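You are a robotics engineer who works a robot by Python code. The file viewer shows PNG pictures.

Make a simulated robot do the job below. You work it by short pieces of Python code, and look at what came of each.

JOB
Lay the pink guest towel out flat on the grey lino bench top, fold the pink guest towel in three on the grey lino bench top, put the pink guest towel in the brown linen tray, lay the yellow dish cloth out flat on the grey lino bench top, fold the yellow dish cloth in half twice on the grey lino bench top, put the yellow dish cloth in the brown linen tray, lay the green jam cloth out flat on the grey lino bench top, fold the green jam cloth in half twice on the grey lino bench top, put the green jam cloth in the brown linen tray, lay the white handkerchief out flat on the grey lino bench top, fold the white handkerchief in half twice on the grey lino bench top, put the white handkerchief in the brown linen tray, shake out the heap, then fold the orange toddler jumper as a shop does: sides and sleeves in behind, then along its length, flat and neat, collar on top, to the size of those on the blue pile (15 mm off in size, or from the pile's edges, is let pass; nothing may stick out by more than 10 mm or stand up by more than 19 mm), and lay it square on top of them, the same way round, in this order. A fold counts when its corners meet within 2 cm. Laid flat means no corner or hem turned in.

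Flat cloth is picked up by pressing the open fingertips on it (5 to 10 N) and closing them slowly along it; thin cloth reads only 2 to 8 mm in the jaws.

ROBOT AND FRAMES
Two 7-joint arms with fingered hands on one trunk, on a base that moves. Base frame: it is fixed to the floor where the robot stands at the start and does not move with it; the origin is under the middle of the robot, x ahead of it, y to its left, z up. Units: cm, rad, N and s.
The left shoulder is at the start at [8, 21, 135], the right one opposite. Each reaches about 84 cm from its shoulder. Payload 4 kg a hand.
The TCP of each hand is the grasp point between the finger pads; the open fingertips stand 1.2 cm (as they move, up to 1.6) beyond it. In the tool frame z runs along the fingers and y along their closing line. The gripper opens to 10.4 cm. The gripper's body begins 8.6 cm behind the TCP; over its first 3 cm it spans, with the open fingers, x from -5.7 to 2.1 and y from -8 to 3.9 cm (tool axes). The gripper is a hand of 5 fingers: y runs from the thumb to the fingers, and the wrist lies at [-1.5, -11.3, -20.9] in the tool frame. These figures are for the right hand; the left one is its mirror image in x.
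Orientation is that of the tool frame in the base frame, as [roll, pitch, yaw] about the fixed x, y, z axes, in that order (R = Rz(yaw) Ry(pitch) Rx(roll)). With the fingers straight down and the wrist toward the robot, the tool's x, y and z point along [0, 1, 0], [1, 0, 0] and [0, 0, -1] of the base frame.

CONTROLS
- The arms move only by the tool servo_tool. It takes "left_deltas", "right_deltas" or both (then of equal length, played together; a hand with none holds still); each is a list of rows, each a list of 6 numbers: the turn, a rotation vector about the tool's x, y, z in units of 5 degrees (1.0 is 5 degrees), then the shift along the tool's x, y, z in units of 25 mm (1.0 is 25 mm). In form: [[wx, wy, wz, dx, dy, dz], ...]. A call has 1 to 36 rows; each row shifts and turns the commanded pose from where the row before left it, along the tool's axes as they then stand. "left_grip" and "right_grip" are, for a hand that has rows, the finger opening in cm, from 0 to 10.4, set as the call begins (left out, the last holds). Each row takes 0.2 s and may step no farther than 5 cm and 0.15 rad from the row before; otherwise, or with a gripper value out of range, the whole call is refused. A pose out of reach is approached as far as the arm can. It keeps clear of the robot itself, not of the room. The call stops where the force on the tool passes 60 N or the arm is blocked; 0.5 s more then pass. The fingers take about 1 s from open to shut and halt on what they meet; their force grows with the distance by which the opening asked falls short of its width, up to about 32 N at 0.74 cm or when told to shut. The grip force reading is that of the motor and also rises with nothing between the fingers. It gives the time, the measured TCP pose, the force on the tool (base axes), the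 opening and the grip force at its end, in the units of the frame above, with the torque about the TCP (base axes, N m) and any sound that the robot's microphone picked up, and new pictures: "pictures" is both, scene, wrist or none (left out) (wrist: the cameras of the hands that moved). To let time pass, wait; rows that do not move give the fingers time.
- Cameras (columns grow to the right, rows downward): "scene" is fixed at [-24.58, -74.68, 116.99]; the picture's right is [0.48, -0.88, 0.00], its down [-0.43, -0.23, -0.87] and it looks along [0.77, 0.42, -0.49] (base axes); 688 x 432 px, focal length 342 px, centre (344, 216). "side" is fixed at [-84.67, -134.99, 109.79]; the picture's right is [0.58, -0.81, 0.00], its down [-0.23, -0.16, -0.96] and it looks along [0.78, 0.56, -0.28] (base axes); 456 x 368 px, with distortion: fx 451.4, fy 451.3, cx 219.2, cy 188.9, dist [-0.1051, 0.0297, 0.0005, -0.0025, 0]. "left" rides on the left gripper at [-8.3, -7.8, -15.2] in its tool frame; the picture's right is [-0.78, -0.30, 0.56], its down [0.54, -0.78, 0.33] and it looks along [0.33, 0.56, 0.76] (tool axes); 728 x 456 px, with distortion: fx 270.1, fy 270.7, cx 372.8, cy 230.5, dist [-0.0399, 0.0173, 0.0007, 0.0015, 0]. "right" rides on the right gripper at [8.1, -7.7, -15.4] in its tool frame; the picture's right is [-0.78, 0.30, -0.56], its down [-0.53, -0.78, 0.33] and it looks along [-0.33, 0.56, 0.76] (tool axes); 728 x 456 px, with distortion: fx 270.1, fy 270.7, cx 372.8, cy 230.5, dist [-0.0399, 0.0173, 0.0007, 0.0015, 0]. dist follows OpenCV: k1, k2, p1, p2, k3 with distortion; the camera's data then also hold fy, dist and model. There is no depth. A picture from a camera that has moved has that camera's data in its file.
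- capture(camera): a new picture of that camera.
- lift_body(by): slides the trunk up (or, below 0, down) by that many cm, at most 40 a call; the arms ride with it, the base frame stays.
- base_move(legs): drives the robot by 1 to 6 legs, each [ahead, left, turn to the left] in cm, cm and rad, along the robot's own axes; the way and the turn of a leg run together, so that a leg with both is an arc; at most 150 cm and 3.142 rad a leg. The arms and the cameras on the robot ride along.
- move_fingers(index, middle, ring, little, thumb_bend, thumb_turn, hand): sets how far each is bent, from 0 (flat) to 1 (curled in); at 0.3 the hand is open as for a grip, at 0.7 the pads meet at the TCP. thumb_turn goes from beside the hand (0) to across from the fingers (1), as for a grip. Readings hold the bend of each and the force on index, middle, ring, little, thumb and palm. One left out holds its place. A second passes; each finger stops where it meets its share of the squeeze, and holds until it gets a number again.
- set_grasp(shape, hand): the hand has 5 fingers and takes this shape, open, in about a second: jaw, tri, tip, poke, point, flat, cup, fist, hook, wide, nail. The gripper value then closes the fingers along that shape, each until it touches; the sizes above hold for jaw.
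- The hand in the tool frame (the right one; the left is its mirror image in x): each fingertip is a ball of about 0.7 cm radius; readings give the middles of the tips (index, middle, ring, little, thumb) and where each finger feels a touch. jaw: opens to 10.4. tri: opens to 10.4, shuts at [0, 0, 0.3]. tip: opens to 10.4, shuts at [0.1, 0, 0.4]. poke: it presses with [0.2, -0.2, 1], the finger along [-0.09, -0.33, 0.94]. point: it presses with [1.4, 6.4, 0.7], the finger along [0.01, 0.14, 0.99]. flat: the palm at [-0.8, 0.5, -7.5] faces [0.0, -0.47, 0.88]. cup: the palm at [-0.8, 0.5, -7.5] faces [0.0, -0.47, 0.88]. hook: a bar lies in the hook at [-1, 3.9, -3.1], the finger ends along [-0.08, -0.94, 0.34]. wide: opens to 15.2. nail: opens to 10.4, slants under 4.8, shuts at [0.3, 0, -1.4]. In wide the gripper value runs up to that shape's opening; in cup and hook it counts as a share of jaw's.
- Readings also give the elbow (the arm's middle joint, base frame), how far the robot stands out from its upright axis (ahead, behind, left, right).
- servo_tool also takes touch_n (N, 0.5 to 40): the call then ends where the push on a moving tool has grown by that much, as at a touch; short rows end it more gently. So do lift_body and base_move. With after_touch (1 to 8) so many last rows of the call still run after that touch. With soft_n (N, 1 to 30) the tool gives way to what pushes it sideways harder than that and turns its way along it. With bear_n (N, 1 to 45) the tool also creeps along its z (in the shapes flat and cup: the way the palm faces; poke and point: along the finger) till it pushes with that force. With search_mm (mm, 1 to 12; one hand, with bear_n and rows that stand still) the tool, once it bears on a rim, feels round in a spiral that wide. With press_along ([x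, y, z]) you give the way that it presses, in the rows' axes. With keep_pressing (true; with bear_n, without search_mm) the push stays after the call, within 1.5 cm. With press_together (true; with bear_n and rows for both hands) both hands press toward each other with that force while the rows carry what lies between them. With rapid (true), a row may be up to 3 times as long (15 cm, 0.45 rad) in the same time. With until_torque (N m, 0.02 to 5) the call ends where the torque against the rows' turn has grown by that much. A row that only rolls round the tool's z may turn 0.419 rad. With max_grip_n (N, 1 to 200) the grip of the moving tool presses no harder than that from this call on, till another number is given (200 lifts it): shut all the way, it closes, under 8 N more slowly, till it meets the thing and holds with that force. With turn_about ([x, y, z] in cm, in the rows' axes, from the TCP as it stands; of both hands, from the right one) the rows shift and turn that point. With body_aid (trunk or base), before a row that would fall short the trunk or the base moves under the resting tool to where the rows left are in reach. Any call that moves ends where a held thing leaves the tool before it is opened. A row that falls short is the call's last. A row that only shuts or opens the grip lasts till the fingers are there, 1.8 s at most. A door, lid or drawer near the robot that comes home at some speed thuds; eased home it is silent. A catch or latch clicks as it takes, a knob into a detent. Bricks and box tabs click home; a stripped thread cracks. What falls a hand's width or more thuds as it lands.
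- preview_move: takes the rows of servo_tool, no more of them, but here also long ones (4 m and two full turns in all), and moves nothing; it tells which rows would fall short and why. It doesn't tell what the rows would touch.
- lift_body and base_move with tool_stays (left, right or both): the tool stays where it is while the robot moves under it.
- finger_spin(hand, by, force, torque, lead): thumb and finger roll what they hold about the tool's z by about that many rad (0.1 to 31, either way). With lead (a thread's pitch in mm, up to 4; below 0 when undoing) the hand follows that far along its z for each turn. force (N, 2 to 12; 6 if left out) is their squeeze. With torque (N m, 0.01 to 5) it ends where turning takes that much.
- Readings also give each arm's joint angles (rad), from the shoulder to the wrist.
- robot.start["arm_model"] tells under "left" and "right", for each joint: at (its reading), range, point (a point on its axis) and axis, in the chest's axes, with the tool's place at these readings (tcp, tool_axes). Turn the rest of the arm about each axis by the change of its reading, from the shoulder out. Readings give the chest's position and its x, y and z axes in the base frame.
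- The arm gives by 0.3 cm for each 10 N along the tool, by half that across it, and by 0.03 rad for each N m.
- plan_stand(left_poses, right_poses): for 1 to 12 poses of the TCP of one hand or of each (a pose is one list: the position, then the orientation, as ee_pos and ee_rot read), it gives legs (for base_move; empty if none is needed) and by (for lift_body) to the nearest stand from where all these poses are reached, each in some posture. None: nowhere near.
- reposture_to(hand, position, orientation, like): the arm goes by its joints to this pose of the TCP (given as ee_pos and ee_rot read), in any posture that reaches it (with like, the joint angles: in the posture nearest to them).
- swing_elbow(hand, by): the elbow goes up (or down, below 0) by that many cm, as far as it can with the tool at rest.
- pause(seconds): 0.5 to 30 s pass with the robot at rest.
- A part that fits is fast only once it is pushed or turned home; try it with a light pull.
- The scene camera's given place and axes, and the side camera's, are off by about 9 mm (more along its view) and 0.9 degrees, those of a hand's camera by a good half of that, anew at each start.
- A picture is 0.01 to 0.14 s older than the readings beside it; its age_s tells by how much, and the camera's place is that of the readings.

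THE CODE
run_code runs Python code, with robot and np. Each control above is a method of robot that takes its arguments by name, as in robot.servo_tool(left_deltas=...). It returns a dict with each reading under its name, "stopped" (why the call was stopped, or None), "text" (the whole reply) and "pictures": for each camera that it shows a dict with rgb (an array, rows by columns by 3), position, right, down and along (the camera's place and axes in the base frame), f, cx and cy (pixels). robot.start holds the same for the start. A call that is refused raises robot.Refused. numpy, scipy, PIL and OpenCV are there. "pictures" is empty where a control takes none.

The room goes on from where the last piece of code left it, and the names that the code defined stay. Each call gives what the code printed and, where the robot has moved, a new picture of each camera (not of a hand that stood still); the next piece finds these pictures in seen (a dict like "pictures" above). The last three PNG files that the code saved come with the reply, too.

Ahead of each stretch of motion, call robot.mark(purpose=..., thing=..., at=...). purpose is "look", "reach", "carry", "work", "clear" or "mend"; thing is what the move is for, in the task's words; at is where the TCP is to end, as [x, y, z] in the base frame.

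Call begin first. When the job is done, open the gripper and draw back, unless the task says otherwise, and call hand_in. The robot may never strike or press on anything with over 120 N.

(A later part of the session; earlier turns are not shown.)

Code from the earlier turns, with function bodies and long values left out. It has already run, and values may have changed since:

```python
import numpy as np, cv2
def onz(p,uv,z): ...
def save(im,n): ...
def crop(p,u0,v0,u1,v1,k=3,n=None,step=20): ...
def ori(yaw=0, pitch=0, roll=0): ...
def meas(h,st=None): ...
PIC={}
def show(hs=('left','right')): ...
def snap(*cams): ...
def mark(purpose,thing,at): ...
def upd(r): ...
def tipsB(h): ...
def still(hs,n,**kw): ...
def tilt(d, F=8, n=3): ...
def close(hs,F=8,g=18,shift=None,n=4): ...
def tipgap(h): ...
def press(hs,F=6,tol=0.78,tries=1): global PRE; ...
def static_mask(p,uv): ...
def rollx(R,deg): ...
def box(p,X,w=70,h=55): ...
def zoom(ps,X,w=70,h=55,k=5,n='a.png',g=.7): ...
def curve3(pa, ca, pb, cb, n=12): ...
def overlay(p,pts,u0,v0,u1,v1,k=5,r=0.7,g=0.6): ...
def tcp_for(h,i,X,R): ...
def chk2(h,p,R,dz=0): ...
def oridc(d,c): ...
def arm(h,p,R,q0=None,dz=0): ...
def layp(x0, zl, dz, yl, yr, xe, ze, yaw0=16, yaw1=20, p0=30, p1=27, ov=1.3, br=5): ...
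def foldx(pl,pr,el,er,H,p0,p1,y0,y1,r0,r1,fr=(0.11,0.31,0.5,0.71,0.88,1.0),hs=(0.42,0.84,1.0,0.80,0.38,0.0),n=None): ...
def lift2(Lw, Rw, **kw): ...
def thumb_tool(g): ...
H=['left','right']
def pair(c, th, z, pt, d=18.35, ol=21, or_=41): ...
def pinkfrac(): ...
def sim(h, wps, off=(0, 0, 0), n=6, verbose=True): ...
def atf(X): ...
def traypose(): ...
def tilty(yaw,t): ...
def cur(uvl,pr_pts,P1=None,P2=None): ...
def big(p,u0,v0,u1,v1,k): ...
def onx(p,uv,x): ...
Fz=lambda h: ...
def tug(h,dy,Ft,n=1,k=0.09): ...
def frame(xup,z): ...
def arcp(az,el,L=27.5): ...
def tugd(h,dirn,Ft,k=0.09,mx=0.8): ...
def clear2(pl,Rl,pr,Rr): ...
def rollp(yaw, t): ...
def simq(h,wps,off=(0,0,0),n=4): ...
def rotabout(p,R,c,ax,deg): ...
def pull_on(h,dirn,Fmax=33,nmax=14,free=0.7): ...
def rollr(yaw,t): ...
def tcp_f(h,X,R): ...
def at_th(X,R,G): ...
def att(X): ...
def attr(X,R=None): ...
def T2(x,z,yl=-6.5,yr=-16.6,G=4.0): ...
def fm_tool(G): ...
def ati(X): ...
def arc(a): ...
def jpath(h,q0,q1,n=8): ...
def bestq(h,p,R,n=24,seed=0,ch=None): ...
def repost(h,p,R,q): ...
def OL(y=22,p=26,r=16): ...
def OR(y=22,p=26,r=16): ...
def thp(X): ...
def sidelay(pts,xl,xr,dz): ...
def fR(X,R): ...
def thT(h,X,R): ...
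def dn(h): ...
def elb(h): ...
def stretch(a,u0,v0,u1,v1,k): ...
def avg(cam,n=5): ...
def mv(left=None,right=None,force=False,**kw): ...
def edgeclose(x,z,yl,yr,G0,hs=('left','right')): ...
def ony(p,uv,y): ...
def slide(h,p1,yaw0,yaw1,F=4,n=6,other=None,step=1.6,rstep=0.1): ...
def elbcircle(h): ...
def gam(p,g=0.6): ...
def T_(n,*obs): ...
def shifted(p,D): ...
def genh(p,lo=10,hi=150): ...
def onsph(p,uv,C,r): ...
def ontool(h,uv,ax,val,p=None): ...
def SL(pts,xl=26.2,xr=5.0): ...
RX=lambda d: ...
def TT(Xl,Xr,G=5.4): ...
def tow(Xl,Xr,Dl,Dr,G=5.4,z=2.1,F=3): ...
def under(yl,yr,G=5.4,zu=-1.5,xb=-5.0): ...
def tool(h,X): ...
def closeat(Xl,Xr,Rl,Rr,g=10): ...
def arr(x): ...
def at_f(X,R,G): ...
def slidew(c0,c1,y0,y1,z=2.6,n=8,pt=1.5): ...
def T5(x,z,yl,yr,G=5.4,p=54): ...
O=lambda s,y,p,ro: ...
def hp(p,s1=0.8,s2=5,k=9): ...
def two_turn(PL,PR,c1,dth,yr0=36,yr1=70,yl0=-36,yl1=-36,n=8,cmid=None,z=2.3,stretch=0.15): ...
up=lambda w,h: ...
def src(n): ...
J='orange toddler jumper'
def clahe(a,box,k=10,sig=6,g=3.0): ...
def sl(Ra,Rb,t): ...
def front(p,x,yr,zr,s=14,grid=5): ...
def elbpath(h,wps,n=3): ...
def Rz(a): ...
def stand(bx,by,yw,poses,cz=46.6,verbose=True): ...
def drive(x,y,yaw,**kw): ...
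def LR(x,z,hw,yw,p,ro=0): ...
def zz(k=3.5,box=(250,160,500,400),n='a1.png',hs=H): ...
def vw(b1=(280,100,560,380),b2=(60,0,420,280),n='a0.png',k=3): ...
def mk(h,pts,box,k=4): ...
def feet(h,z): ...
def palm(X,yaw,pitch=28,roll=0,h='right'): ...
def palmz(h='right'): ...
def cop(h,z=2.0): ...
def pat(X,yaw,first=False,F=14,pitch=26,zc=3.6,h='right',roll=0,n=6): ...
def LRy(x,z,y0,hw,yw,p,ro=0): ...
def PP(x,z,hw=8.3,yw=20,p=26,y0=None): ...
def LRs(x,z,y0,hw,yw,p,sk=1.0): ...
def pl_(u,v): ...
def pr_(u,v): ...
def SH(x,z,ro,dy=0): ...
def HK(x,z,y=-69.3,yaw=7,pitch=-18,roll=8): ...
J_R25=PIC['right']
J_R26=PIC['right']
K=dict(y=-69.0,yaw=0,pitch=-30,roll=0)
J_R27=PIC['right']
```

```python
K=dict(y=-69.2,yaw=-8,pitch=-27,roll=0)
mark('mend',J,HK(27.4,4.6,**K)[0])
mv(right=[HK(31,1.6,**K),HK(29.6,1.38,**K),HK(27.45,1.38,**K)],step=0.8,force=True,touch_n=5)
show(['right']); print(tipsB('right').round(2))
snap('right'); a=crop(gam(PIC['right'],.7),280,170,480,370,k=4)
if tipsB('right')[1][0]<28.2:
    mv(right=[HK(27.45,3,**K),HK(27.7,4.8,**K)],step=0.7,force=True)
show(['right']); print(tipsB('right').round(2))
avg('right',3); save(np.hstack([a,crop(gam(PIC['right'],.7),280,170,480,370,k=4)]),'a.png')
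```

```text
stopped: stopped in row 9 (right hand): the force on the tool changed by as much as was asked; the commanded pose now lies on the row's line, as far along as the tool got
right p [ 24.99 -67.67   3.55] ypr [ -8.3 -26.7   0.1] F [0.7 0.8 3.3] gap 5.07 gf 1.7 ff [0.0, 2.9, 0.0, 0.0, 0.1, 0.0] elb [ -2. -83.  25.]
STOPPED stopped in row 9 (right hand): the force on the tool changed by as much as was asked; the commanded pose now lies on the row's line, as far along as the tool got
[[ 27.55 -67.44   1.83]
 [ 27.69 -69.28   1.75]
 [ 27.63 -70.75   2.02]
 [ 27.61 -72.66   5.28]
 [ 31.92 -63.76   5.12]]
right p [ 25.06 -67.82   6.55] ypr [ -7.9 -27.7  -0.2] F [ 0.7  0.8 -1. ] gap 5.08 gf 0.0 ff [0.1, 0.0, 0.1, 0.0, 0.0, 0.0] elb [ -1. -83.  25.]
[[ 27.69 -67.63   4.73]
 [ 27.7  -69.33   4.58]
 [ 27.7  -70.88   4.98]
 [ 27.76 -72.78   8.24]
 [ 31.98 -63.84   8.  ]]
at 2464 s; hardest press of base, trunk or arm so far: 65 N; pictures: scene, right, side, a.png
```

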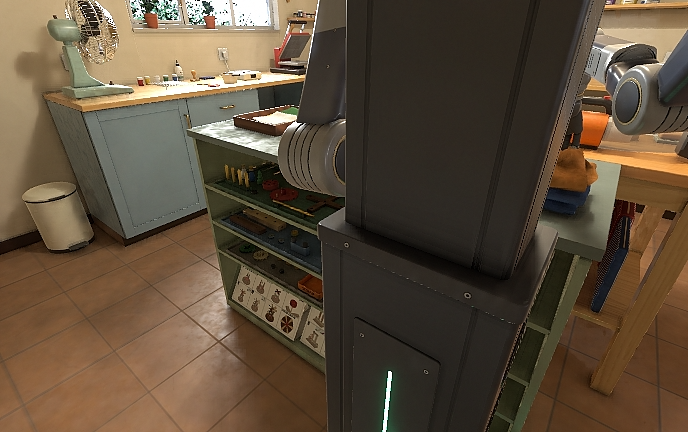

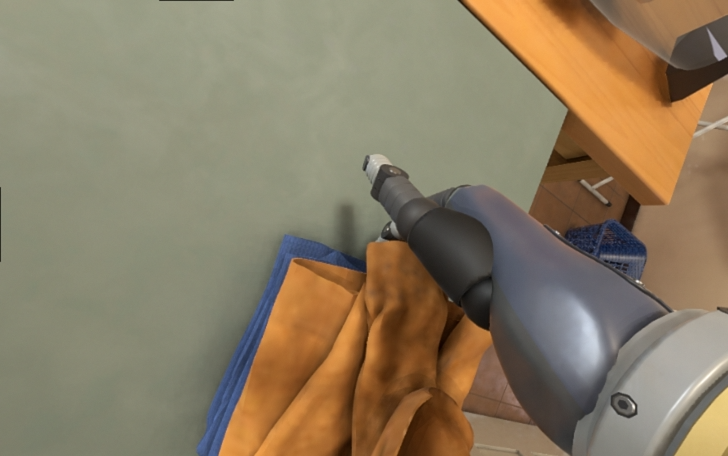

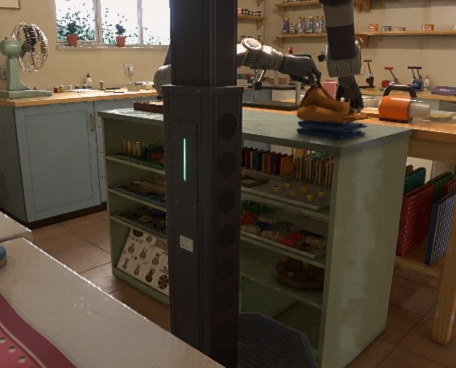

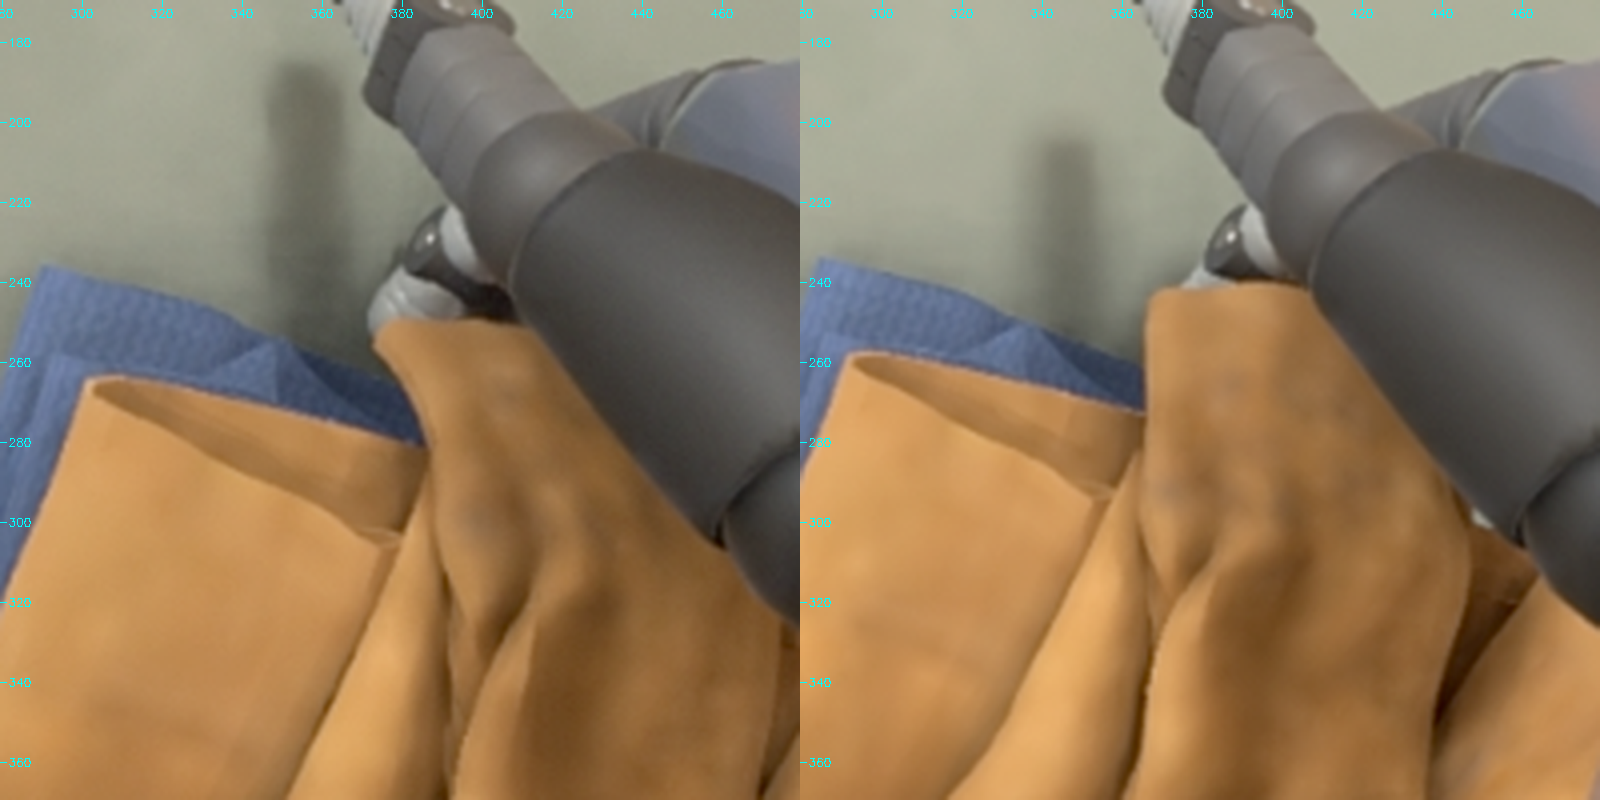

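```python
mark('mend',J,HK(27.3,8.6,**K)[0])
mv(right=[HK(27.6,6.8,**K),HK(27.3,8.6,**K)],step=0.7,force=True)
show(['right']); print(tipsB('right').round(2))
avg('right',4); save(crop(gam(PIC['right'],.7),280,170,480,370,k=5),'a.png')
avg('side',3); save(crop(gam(PIC['side'],.7),290,70,390,150,k=8),'b.png')
```

```text
right p [ 24.81 -67.81  10.62] ypr [ -7.9 -27.   -0. ] F [ 0.2 -0.8  0.6] gap 5.08 gf 0.0 ff [0.1, 0.1, 0.1, 0.0, 0.1, 0.0] elb [ -1. -83.  26.]
[[ 27.46 -67.61   8.83]
 [ 27.46 -69.32   8.68]
 [ 27.46 -70.87   9.08]
 [ 27.47 -72.77  12.34]
 [ 31.72 -63.84  12.16]]
at 2465 s; hardest press of base, trunk or arm so far: 65 N; pictures: scene, right, side, a.png, b.png
```

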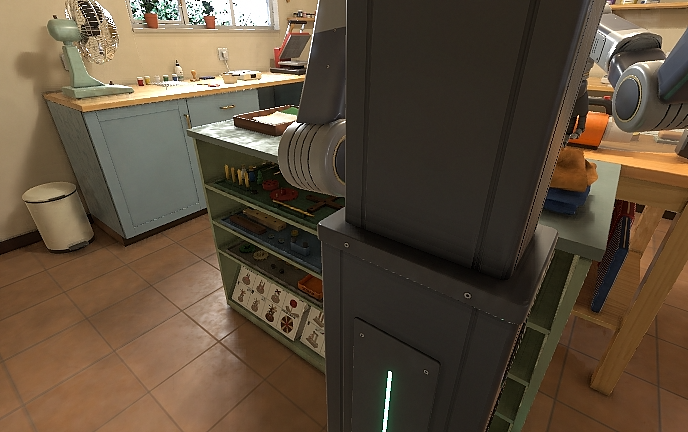

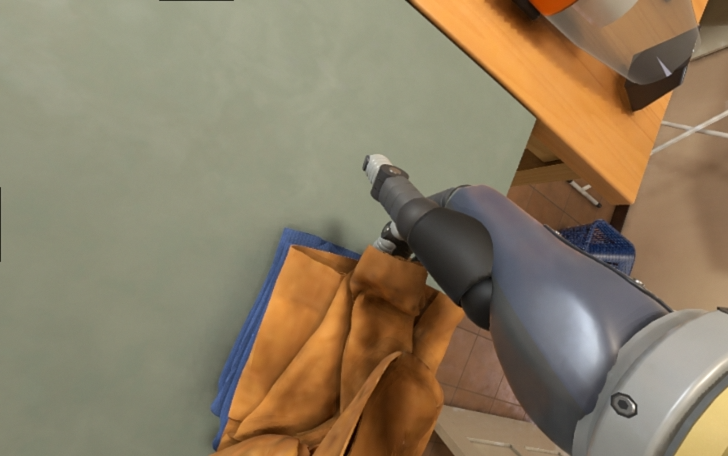

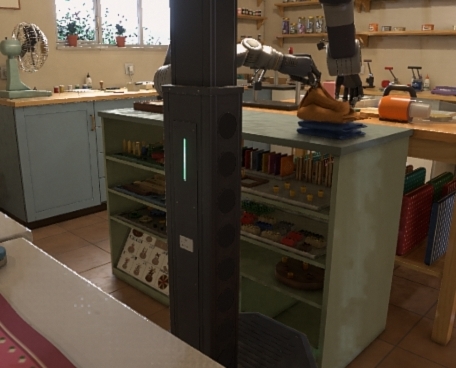

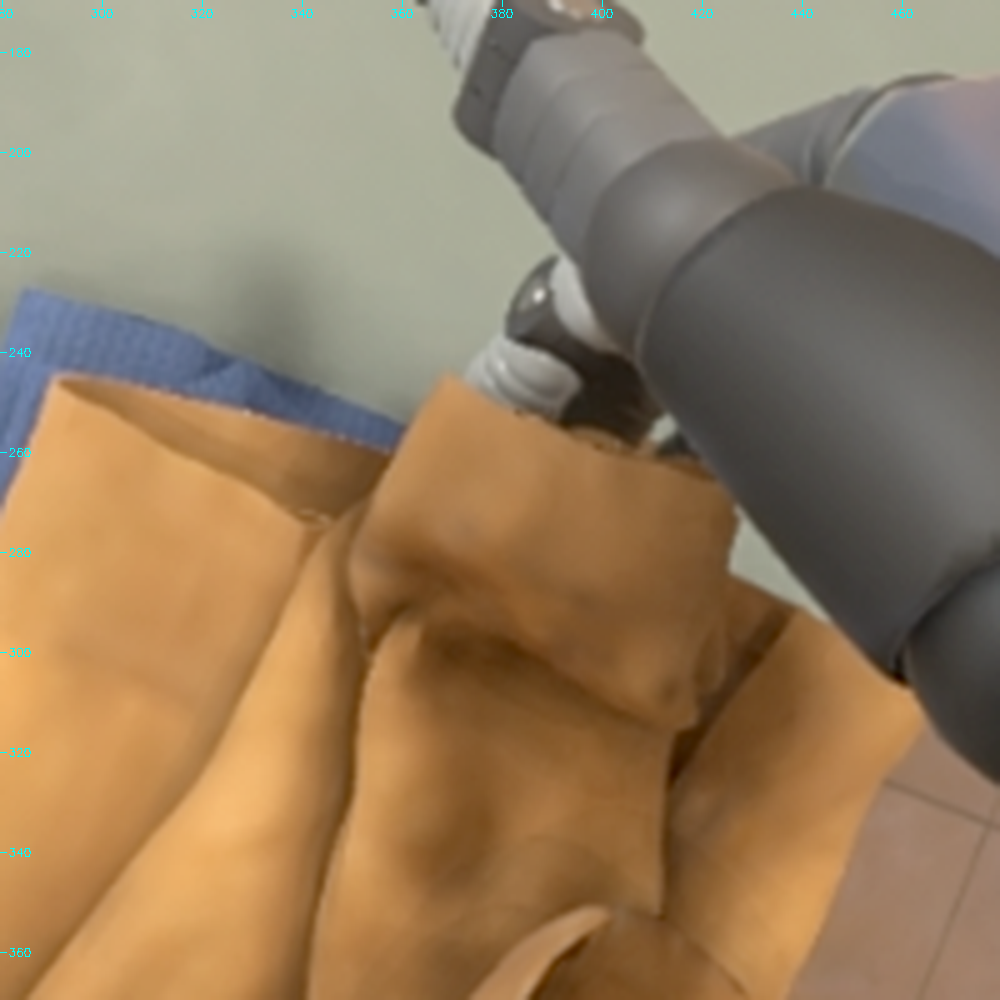

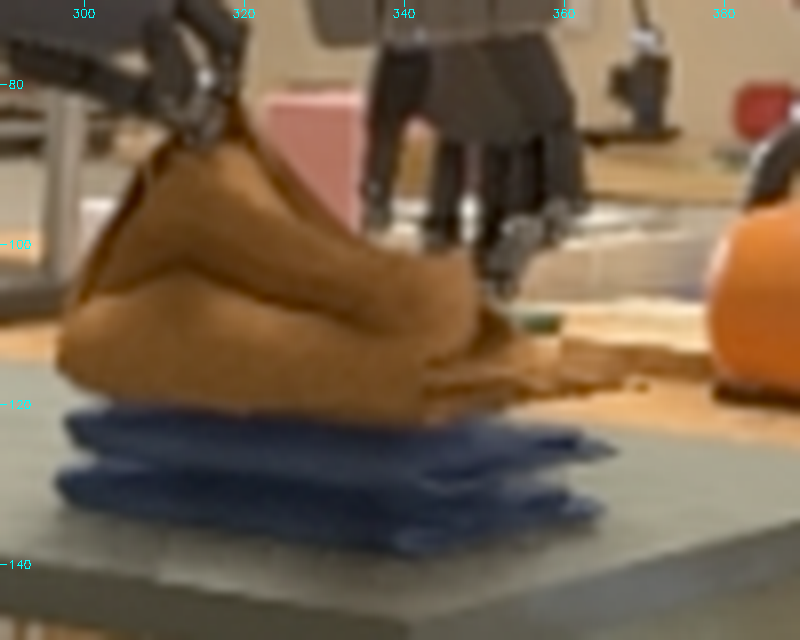

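```python
K=dict(y=-69.0,yaw=-6,pitch=-33,roll=0)
mark('mend',J,HK(22.8,10,**K)[0])
mv(right=[HK(26.3,10.3,y=-69.1,yaw=-7,pitch=-29,roll=0),HK(24.6,10.8,**K),HK(22.8,10.2,**K)],step=0.7,force=True)
show(['right']); print(tipsB('right').round(2))
avg('right',4); save(crop(gam(PIC['right'],.7),280,170,480,370,k=5),'a.png')
```

```text
right p [ 20.25 -67.67  12.41] ypr [ -6.1 -32.7  -0.3] F [ 0.6 -0.1 -0.3] gap 5.08 gf 0.0 ff [0.0, 0.0, 0.1, 0.1, 0.0, 0.0] elb [ -3. -83.  25.]
[[ 22.71 -67.37  10.37]
 [ 22.75 -69.07  10.2 ]
 [ 22.84 -70.62  10.58]
 [ 23.24 -72.55  13.81]
 [ 27.14 -63.47  13.29]]
at 2468 s; hardest press of base, trunk or arm so far: 65 N; pictures: scene, right, side, a.png
```

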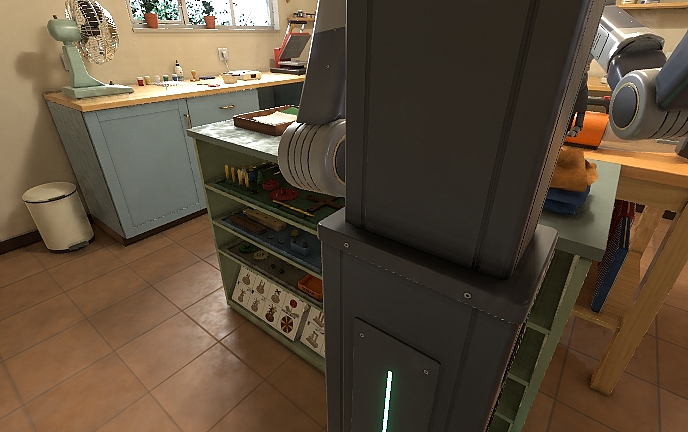

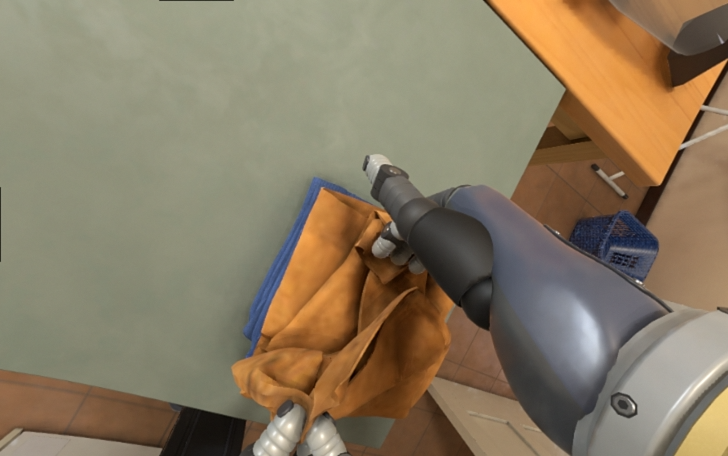

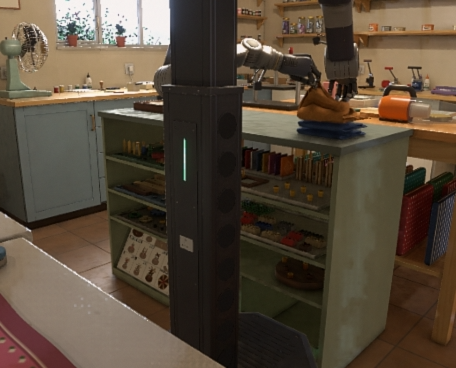

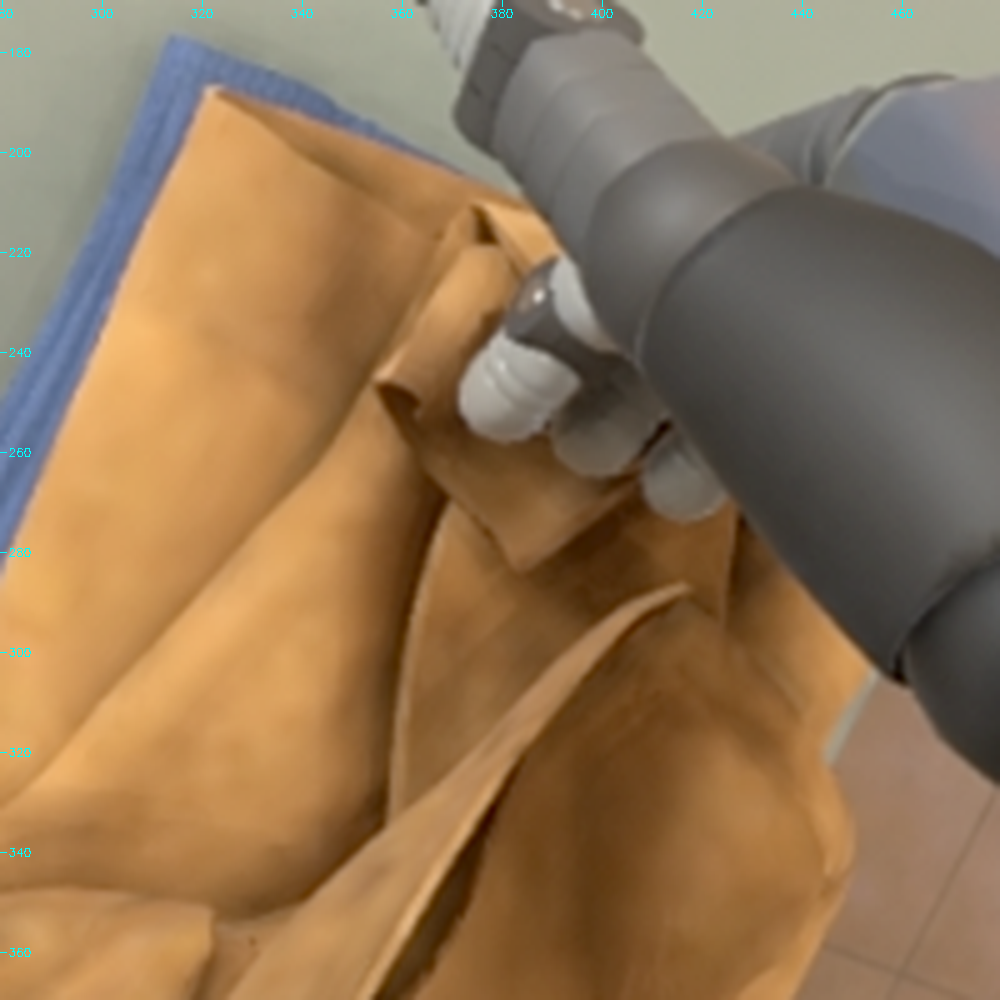

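```python
K=dict(y=-69.3,yaw=-4,pitch=-52,roll=0)
mark('mend',J,HK(22.3,8,**K)[0])
mv(right=[HK(22.3,9.2,y=-69.2,yaw=-5,pitch=-46,roll=0),HK(22.0,8.4,**K)],step=0.7,rstep=.08,force=True)
show(['right']); print(tipsB('right').round(2))
snap('right'); a=crop(gam(PIC['right'],.7),280,150,480,350,k=4)
d=(meas('right')[1].T@np.array([0,0,-1.])).tolist()
still(['right'],14,bear_n=12,press_along=d)
show(['right']); print(tipsB('right').round(2))
avg('right',3); save(np.hstack([a,crop(gam(PIC['right'],.7),280,150,480,350,k=4)]),'a.png')
```

```text
right p [ 20.17 -67.93  11.33] ypr [ -3.8 -51.8   0.6] F [1.  0.1 0.9] gap 5.08 gf 0.0 ff [0.1, 0.0, 0.0, 0.0, 0.0, 0.0] elb [  2. -82.  30.]
[[ 21.82 -67.48   8.62]
 [ 21.84 -69.17   8.37]
 [ 22.09 -70.73   8.63]
 [ 23.56 -72.75  11.47]
 [ 26.87 -63.53  10.12]]
right p [ 20.54 -67.86  10.35] ypr [ -3.9 -50.9   0.5] F [ 1.4  0.  11. ] gap 5.1 gf 0.0 ff [0.0, 0.1, 0.0, 0.1, 0.0, 0.0] elb [  2. -82.  30.]
[[ 22.21 -67.32   7.88]
 [ 22.06 -69.1    7.88]
 [ 22.41 -70.65   7.9 ]
 [ 23.93 -72.67  10.56]
 [ 27.27 -63.46   9.24]]
at 2475 s; hardest press of base, trunk or arm so far: 65 N; pictures: scene, right, side, a.png
```

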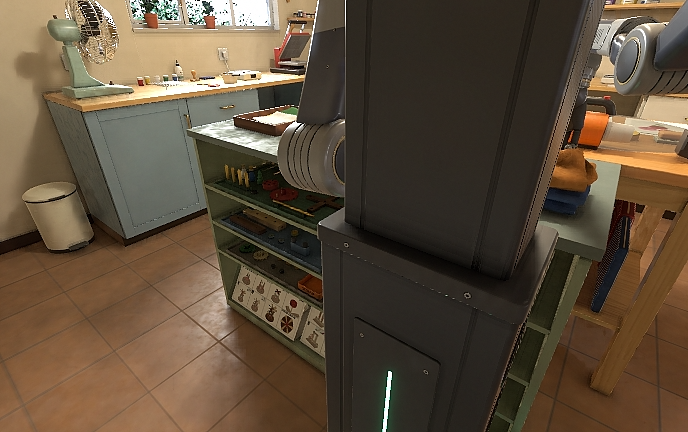

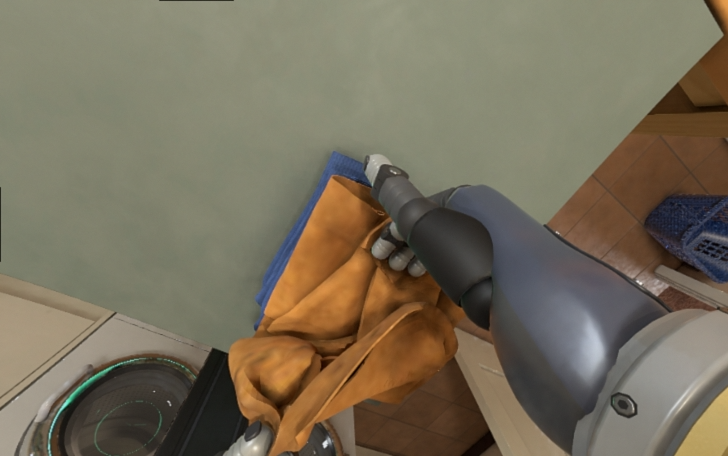

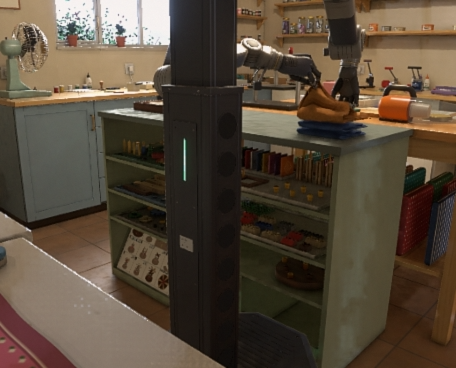

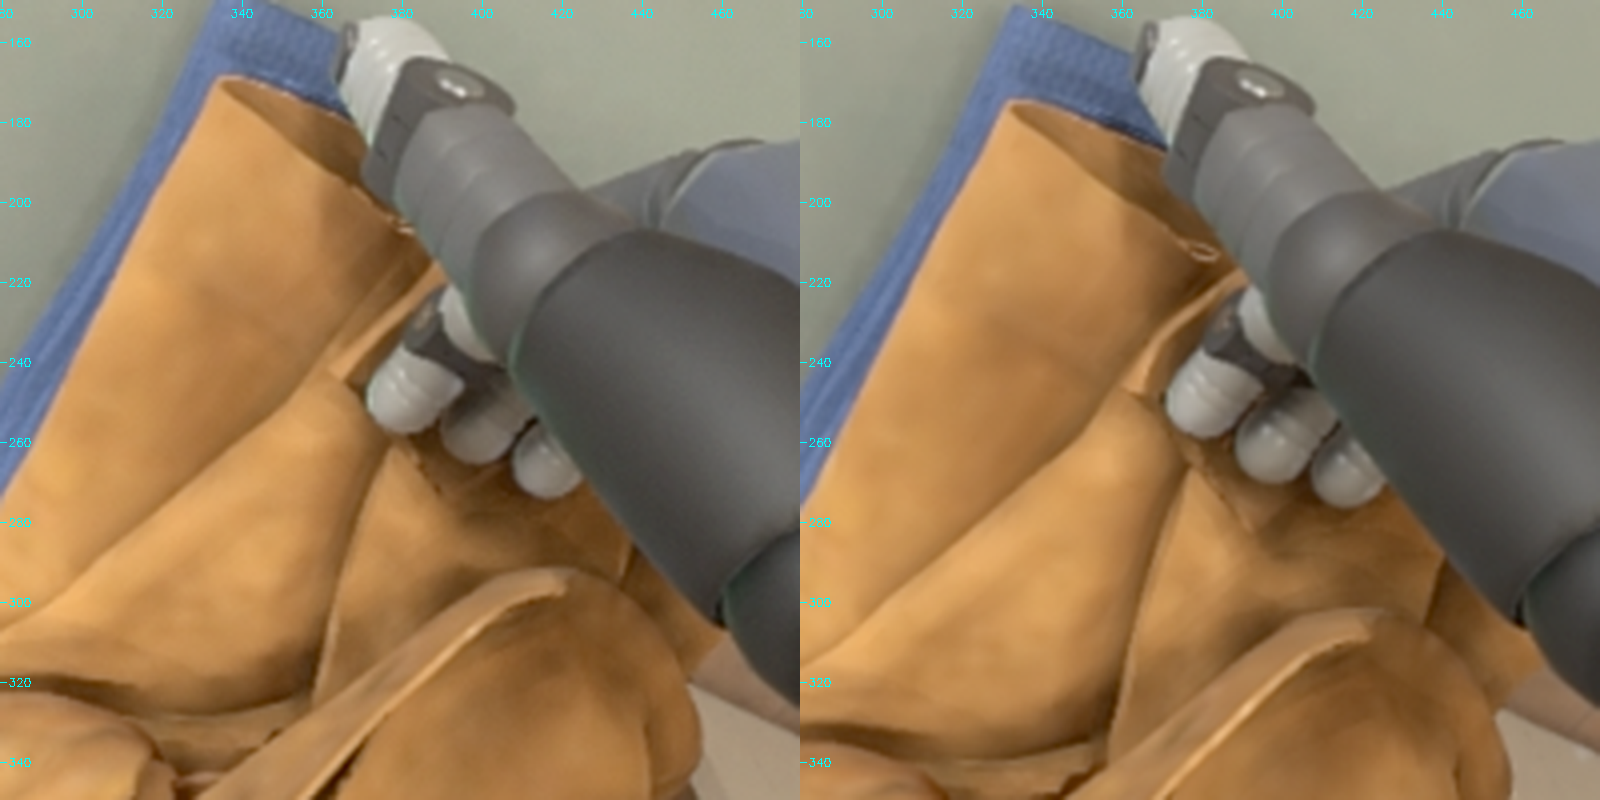

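```python
mv(right=[HK(21.9,9.6,**K)],step=0.6,force=True)
snap('right'); a=crop(gam(PIC['right'],.7),280,150,480,350,k=4); print(tipsB('right')[1].round(1))
mv(right=[HK(22.6,11.8,**K)],step=0.8,force=True)
show(['right']); print(tipsB('right').round(2))
avg('right',3); save(np.hstack([a,crop(gam(PIC['right'],.7),280,150,480,350,k=4)]),'a.png')
```

```text
[ 21.8 -69.6   9.6]
stopped: stopped in row 5 (right hand): the held thing left the tool; the commanded pose is now the measured one
right p [ 20.57 -68.    13.96] ypr [ -3.8 -52.6   0.4] F [ 0.6  0.2 -1. ] gap 5.07 gf 0.0 ff [0.0, 0.0, 0.0, 0.0, 0.0, 0.1] elb [  3. -82.  31.]
STOPPED stopped in row 5 (right hand): the held thing left the tool; the commanded pose is now the measured one
[[ 22.23 -67.56  11.26]
 [ 22.2  -69.31  11.05]
 [ 22.49 -70.88  11.28]
 [ 23.98 -72.81  14.06]
 [ 27.25 -63.58  12.65]]
at 2482 s; hardest press of base, trunk or arm so far: 65 N; pictures: scene, right, side, a.png
```

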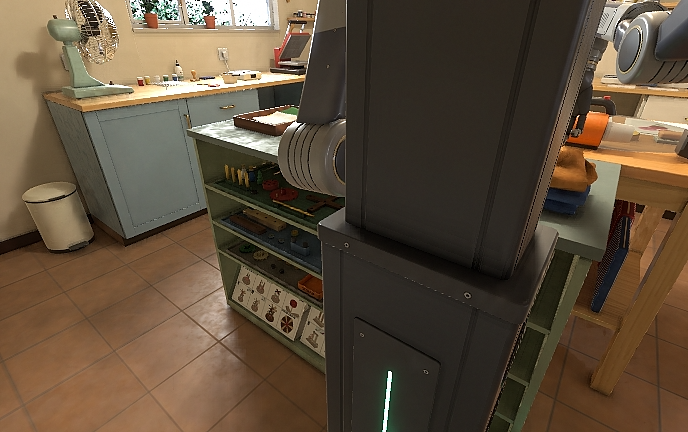

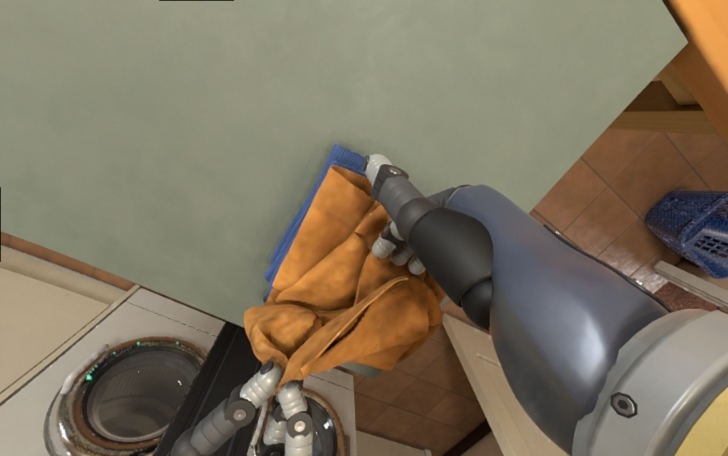

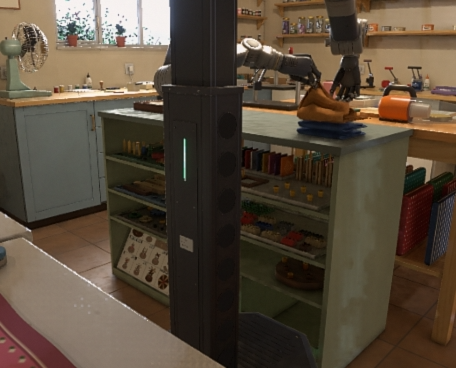

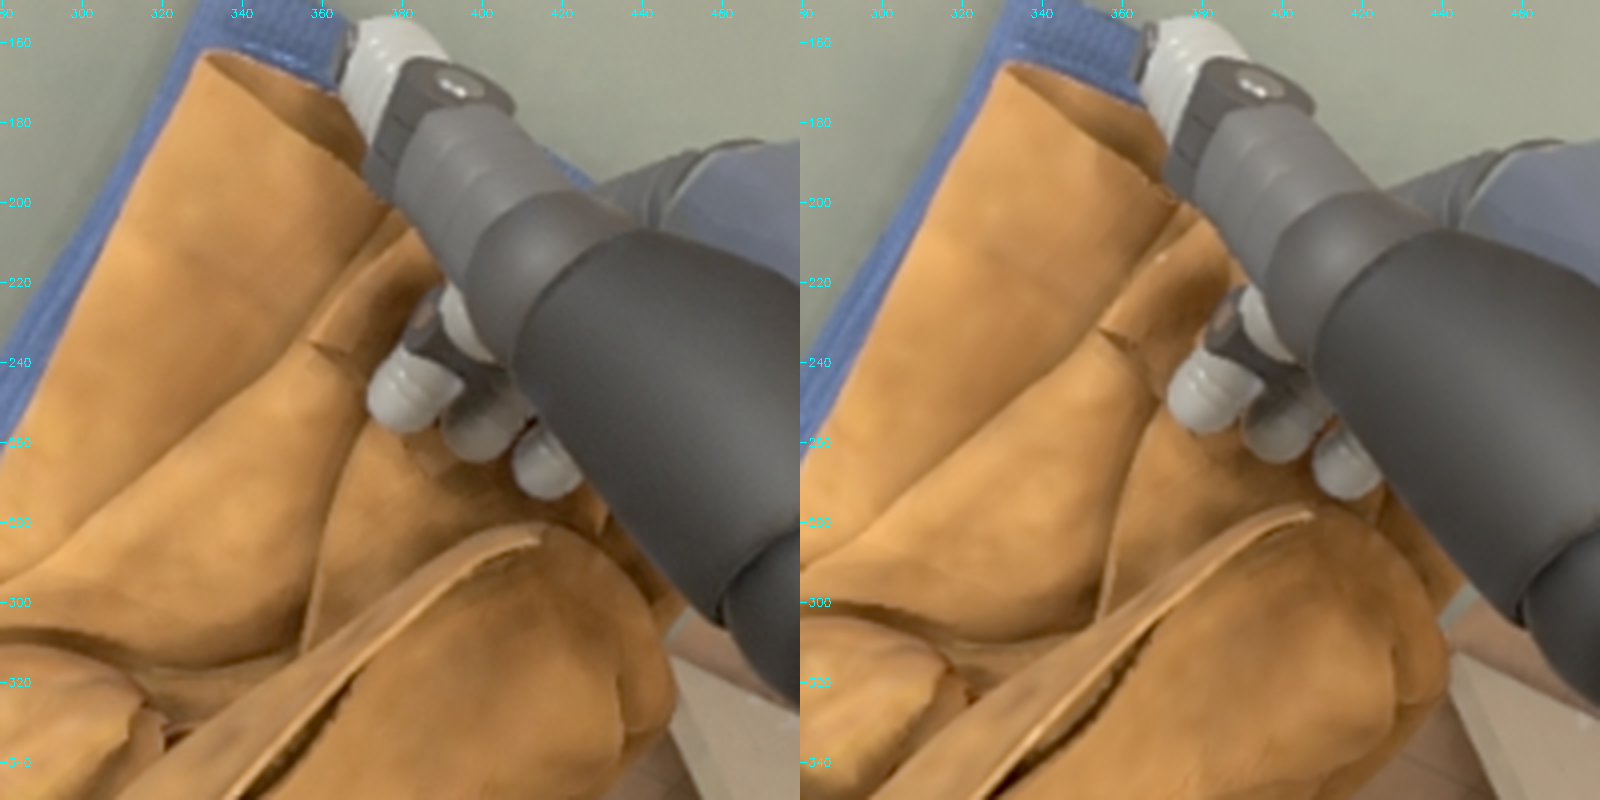

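```python
K=dict(y=-70.0,yaw=0,pitch=-30,roll=0)
mark('mend',J,HK(31,11,**K)[0])
mv(right=[HK(26.5,12,y=-69.6,yaw=-2,pitch=-42,roll=0),HK(31.5,10,**K)],step=2,force=True)
show(['right']); print(tipsB('right').round(2))
avg('right',4); J_R28=PIC['right']; save(crop(gam(PIC['right'],.7),190,200,450,456,k=4),'a.png')
```

```text
right p [ 28.73 -68.95  12.01] ypr [  0.3 -29.9   0.1] F [-0.3 -0.1 -1.2] gap 5.07 gf 0.1 ff [0.0, 0.0, 0.0, 0.0, 0.0, 0.1] elb [  2. -83.  30.]
[[ 31.27 -68.39  10.15]
 [ 31.44 -70.14   9.99]
 [ 31.73 -71.68  10.36]
 [ 32.15 -73.49  13.55]
 [ 35.08 -64.05  13.24]]
at 2484 s; hardest press of base, trunk or arm so far: 65 N; pictures: scene, right, side, a.png
```

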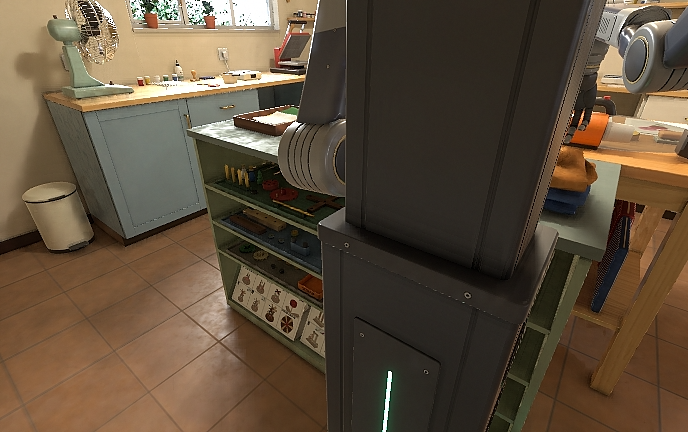

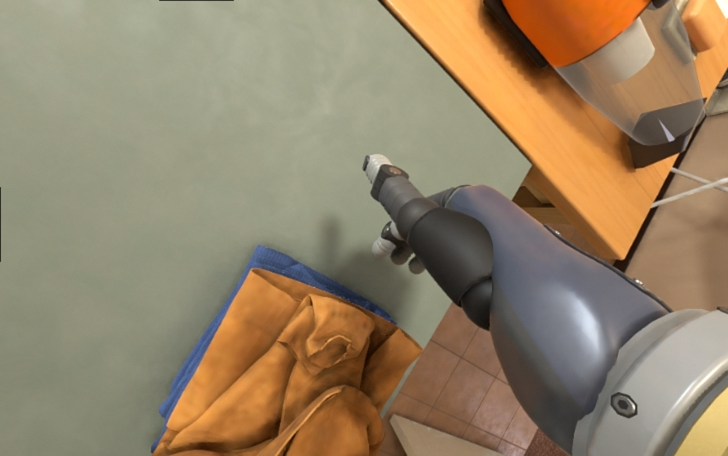

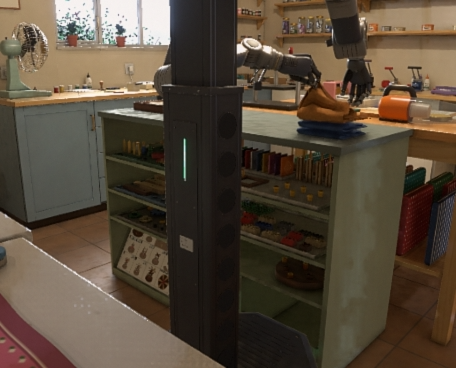

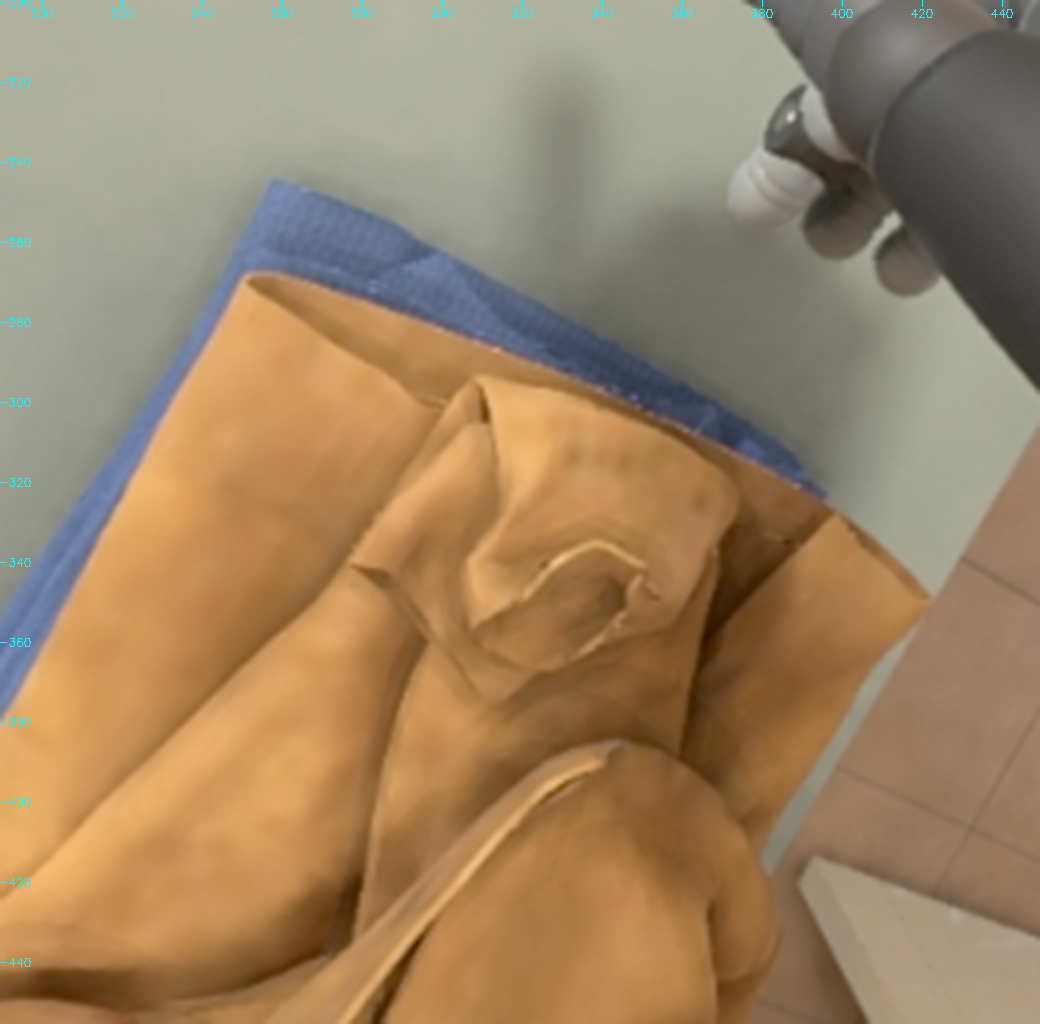

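```python
mark('mend',J,[25,-78,16])
upd(robot.set_grasp(shape='tri',hand='right'))
mv(right=[([29,-74,16],ori(30,-12,0)),([26,-79,16.5],ori(68,8,0))],rg=3.6,step=3)
show(H)
avg('right',4); J_R29=PIC['right']; save(crop(gam(PIC['right'],.7),100,80,440,420,k=3),'a.png')
avg('side',3); avg('scene',3)
save(np.hstack([crop(gam(PIC['side'],.7),290,75,390,145,k=8),crop(gam(PIC['scene'],.7),535,135,635,205,k=8)]),'b.png')
```

```text
left p [ 12.9  -65.31  17.47] ypr [-88.1  10.8  59.9] F [ 0.3  0.1 -0.6] gap 0.0 gf 9.2 ff [0.0, 0.0, 0.0, 0.1, 0.1, 0.1] elb [-34. -51.  19.]
right p [ 26.11 -79.1   16.49] ypr [68.   7.7 -0.1] F [ 0.8  0.2 -0.3] gap 3.7 gf 0.0 ff [0.1, 0.1, 0.1, 0.1, 0.0, 0.1] elb [ -5. -93.  22.]
at 2488 s; hardest press of base, trunk or arm so far: 65 N; pictures: scene, right, side, a.png, b.png
```

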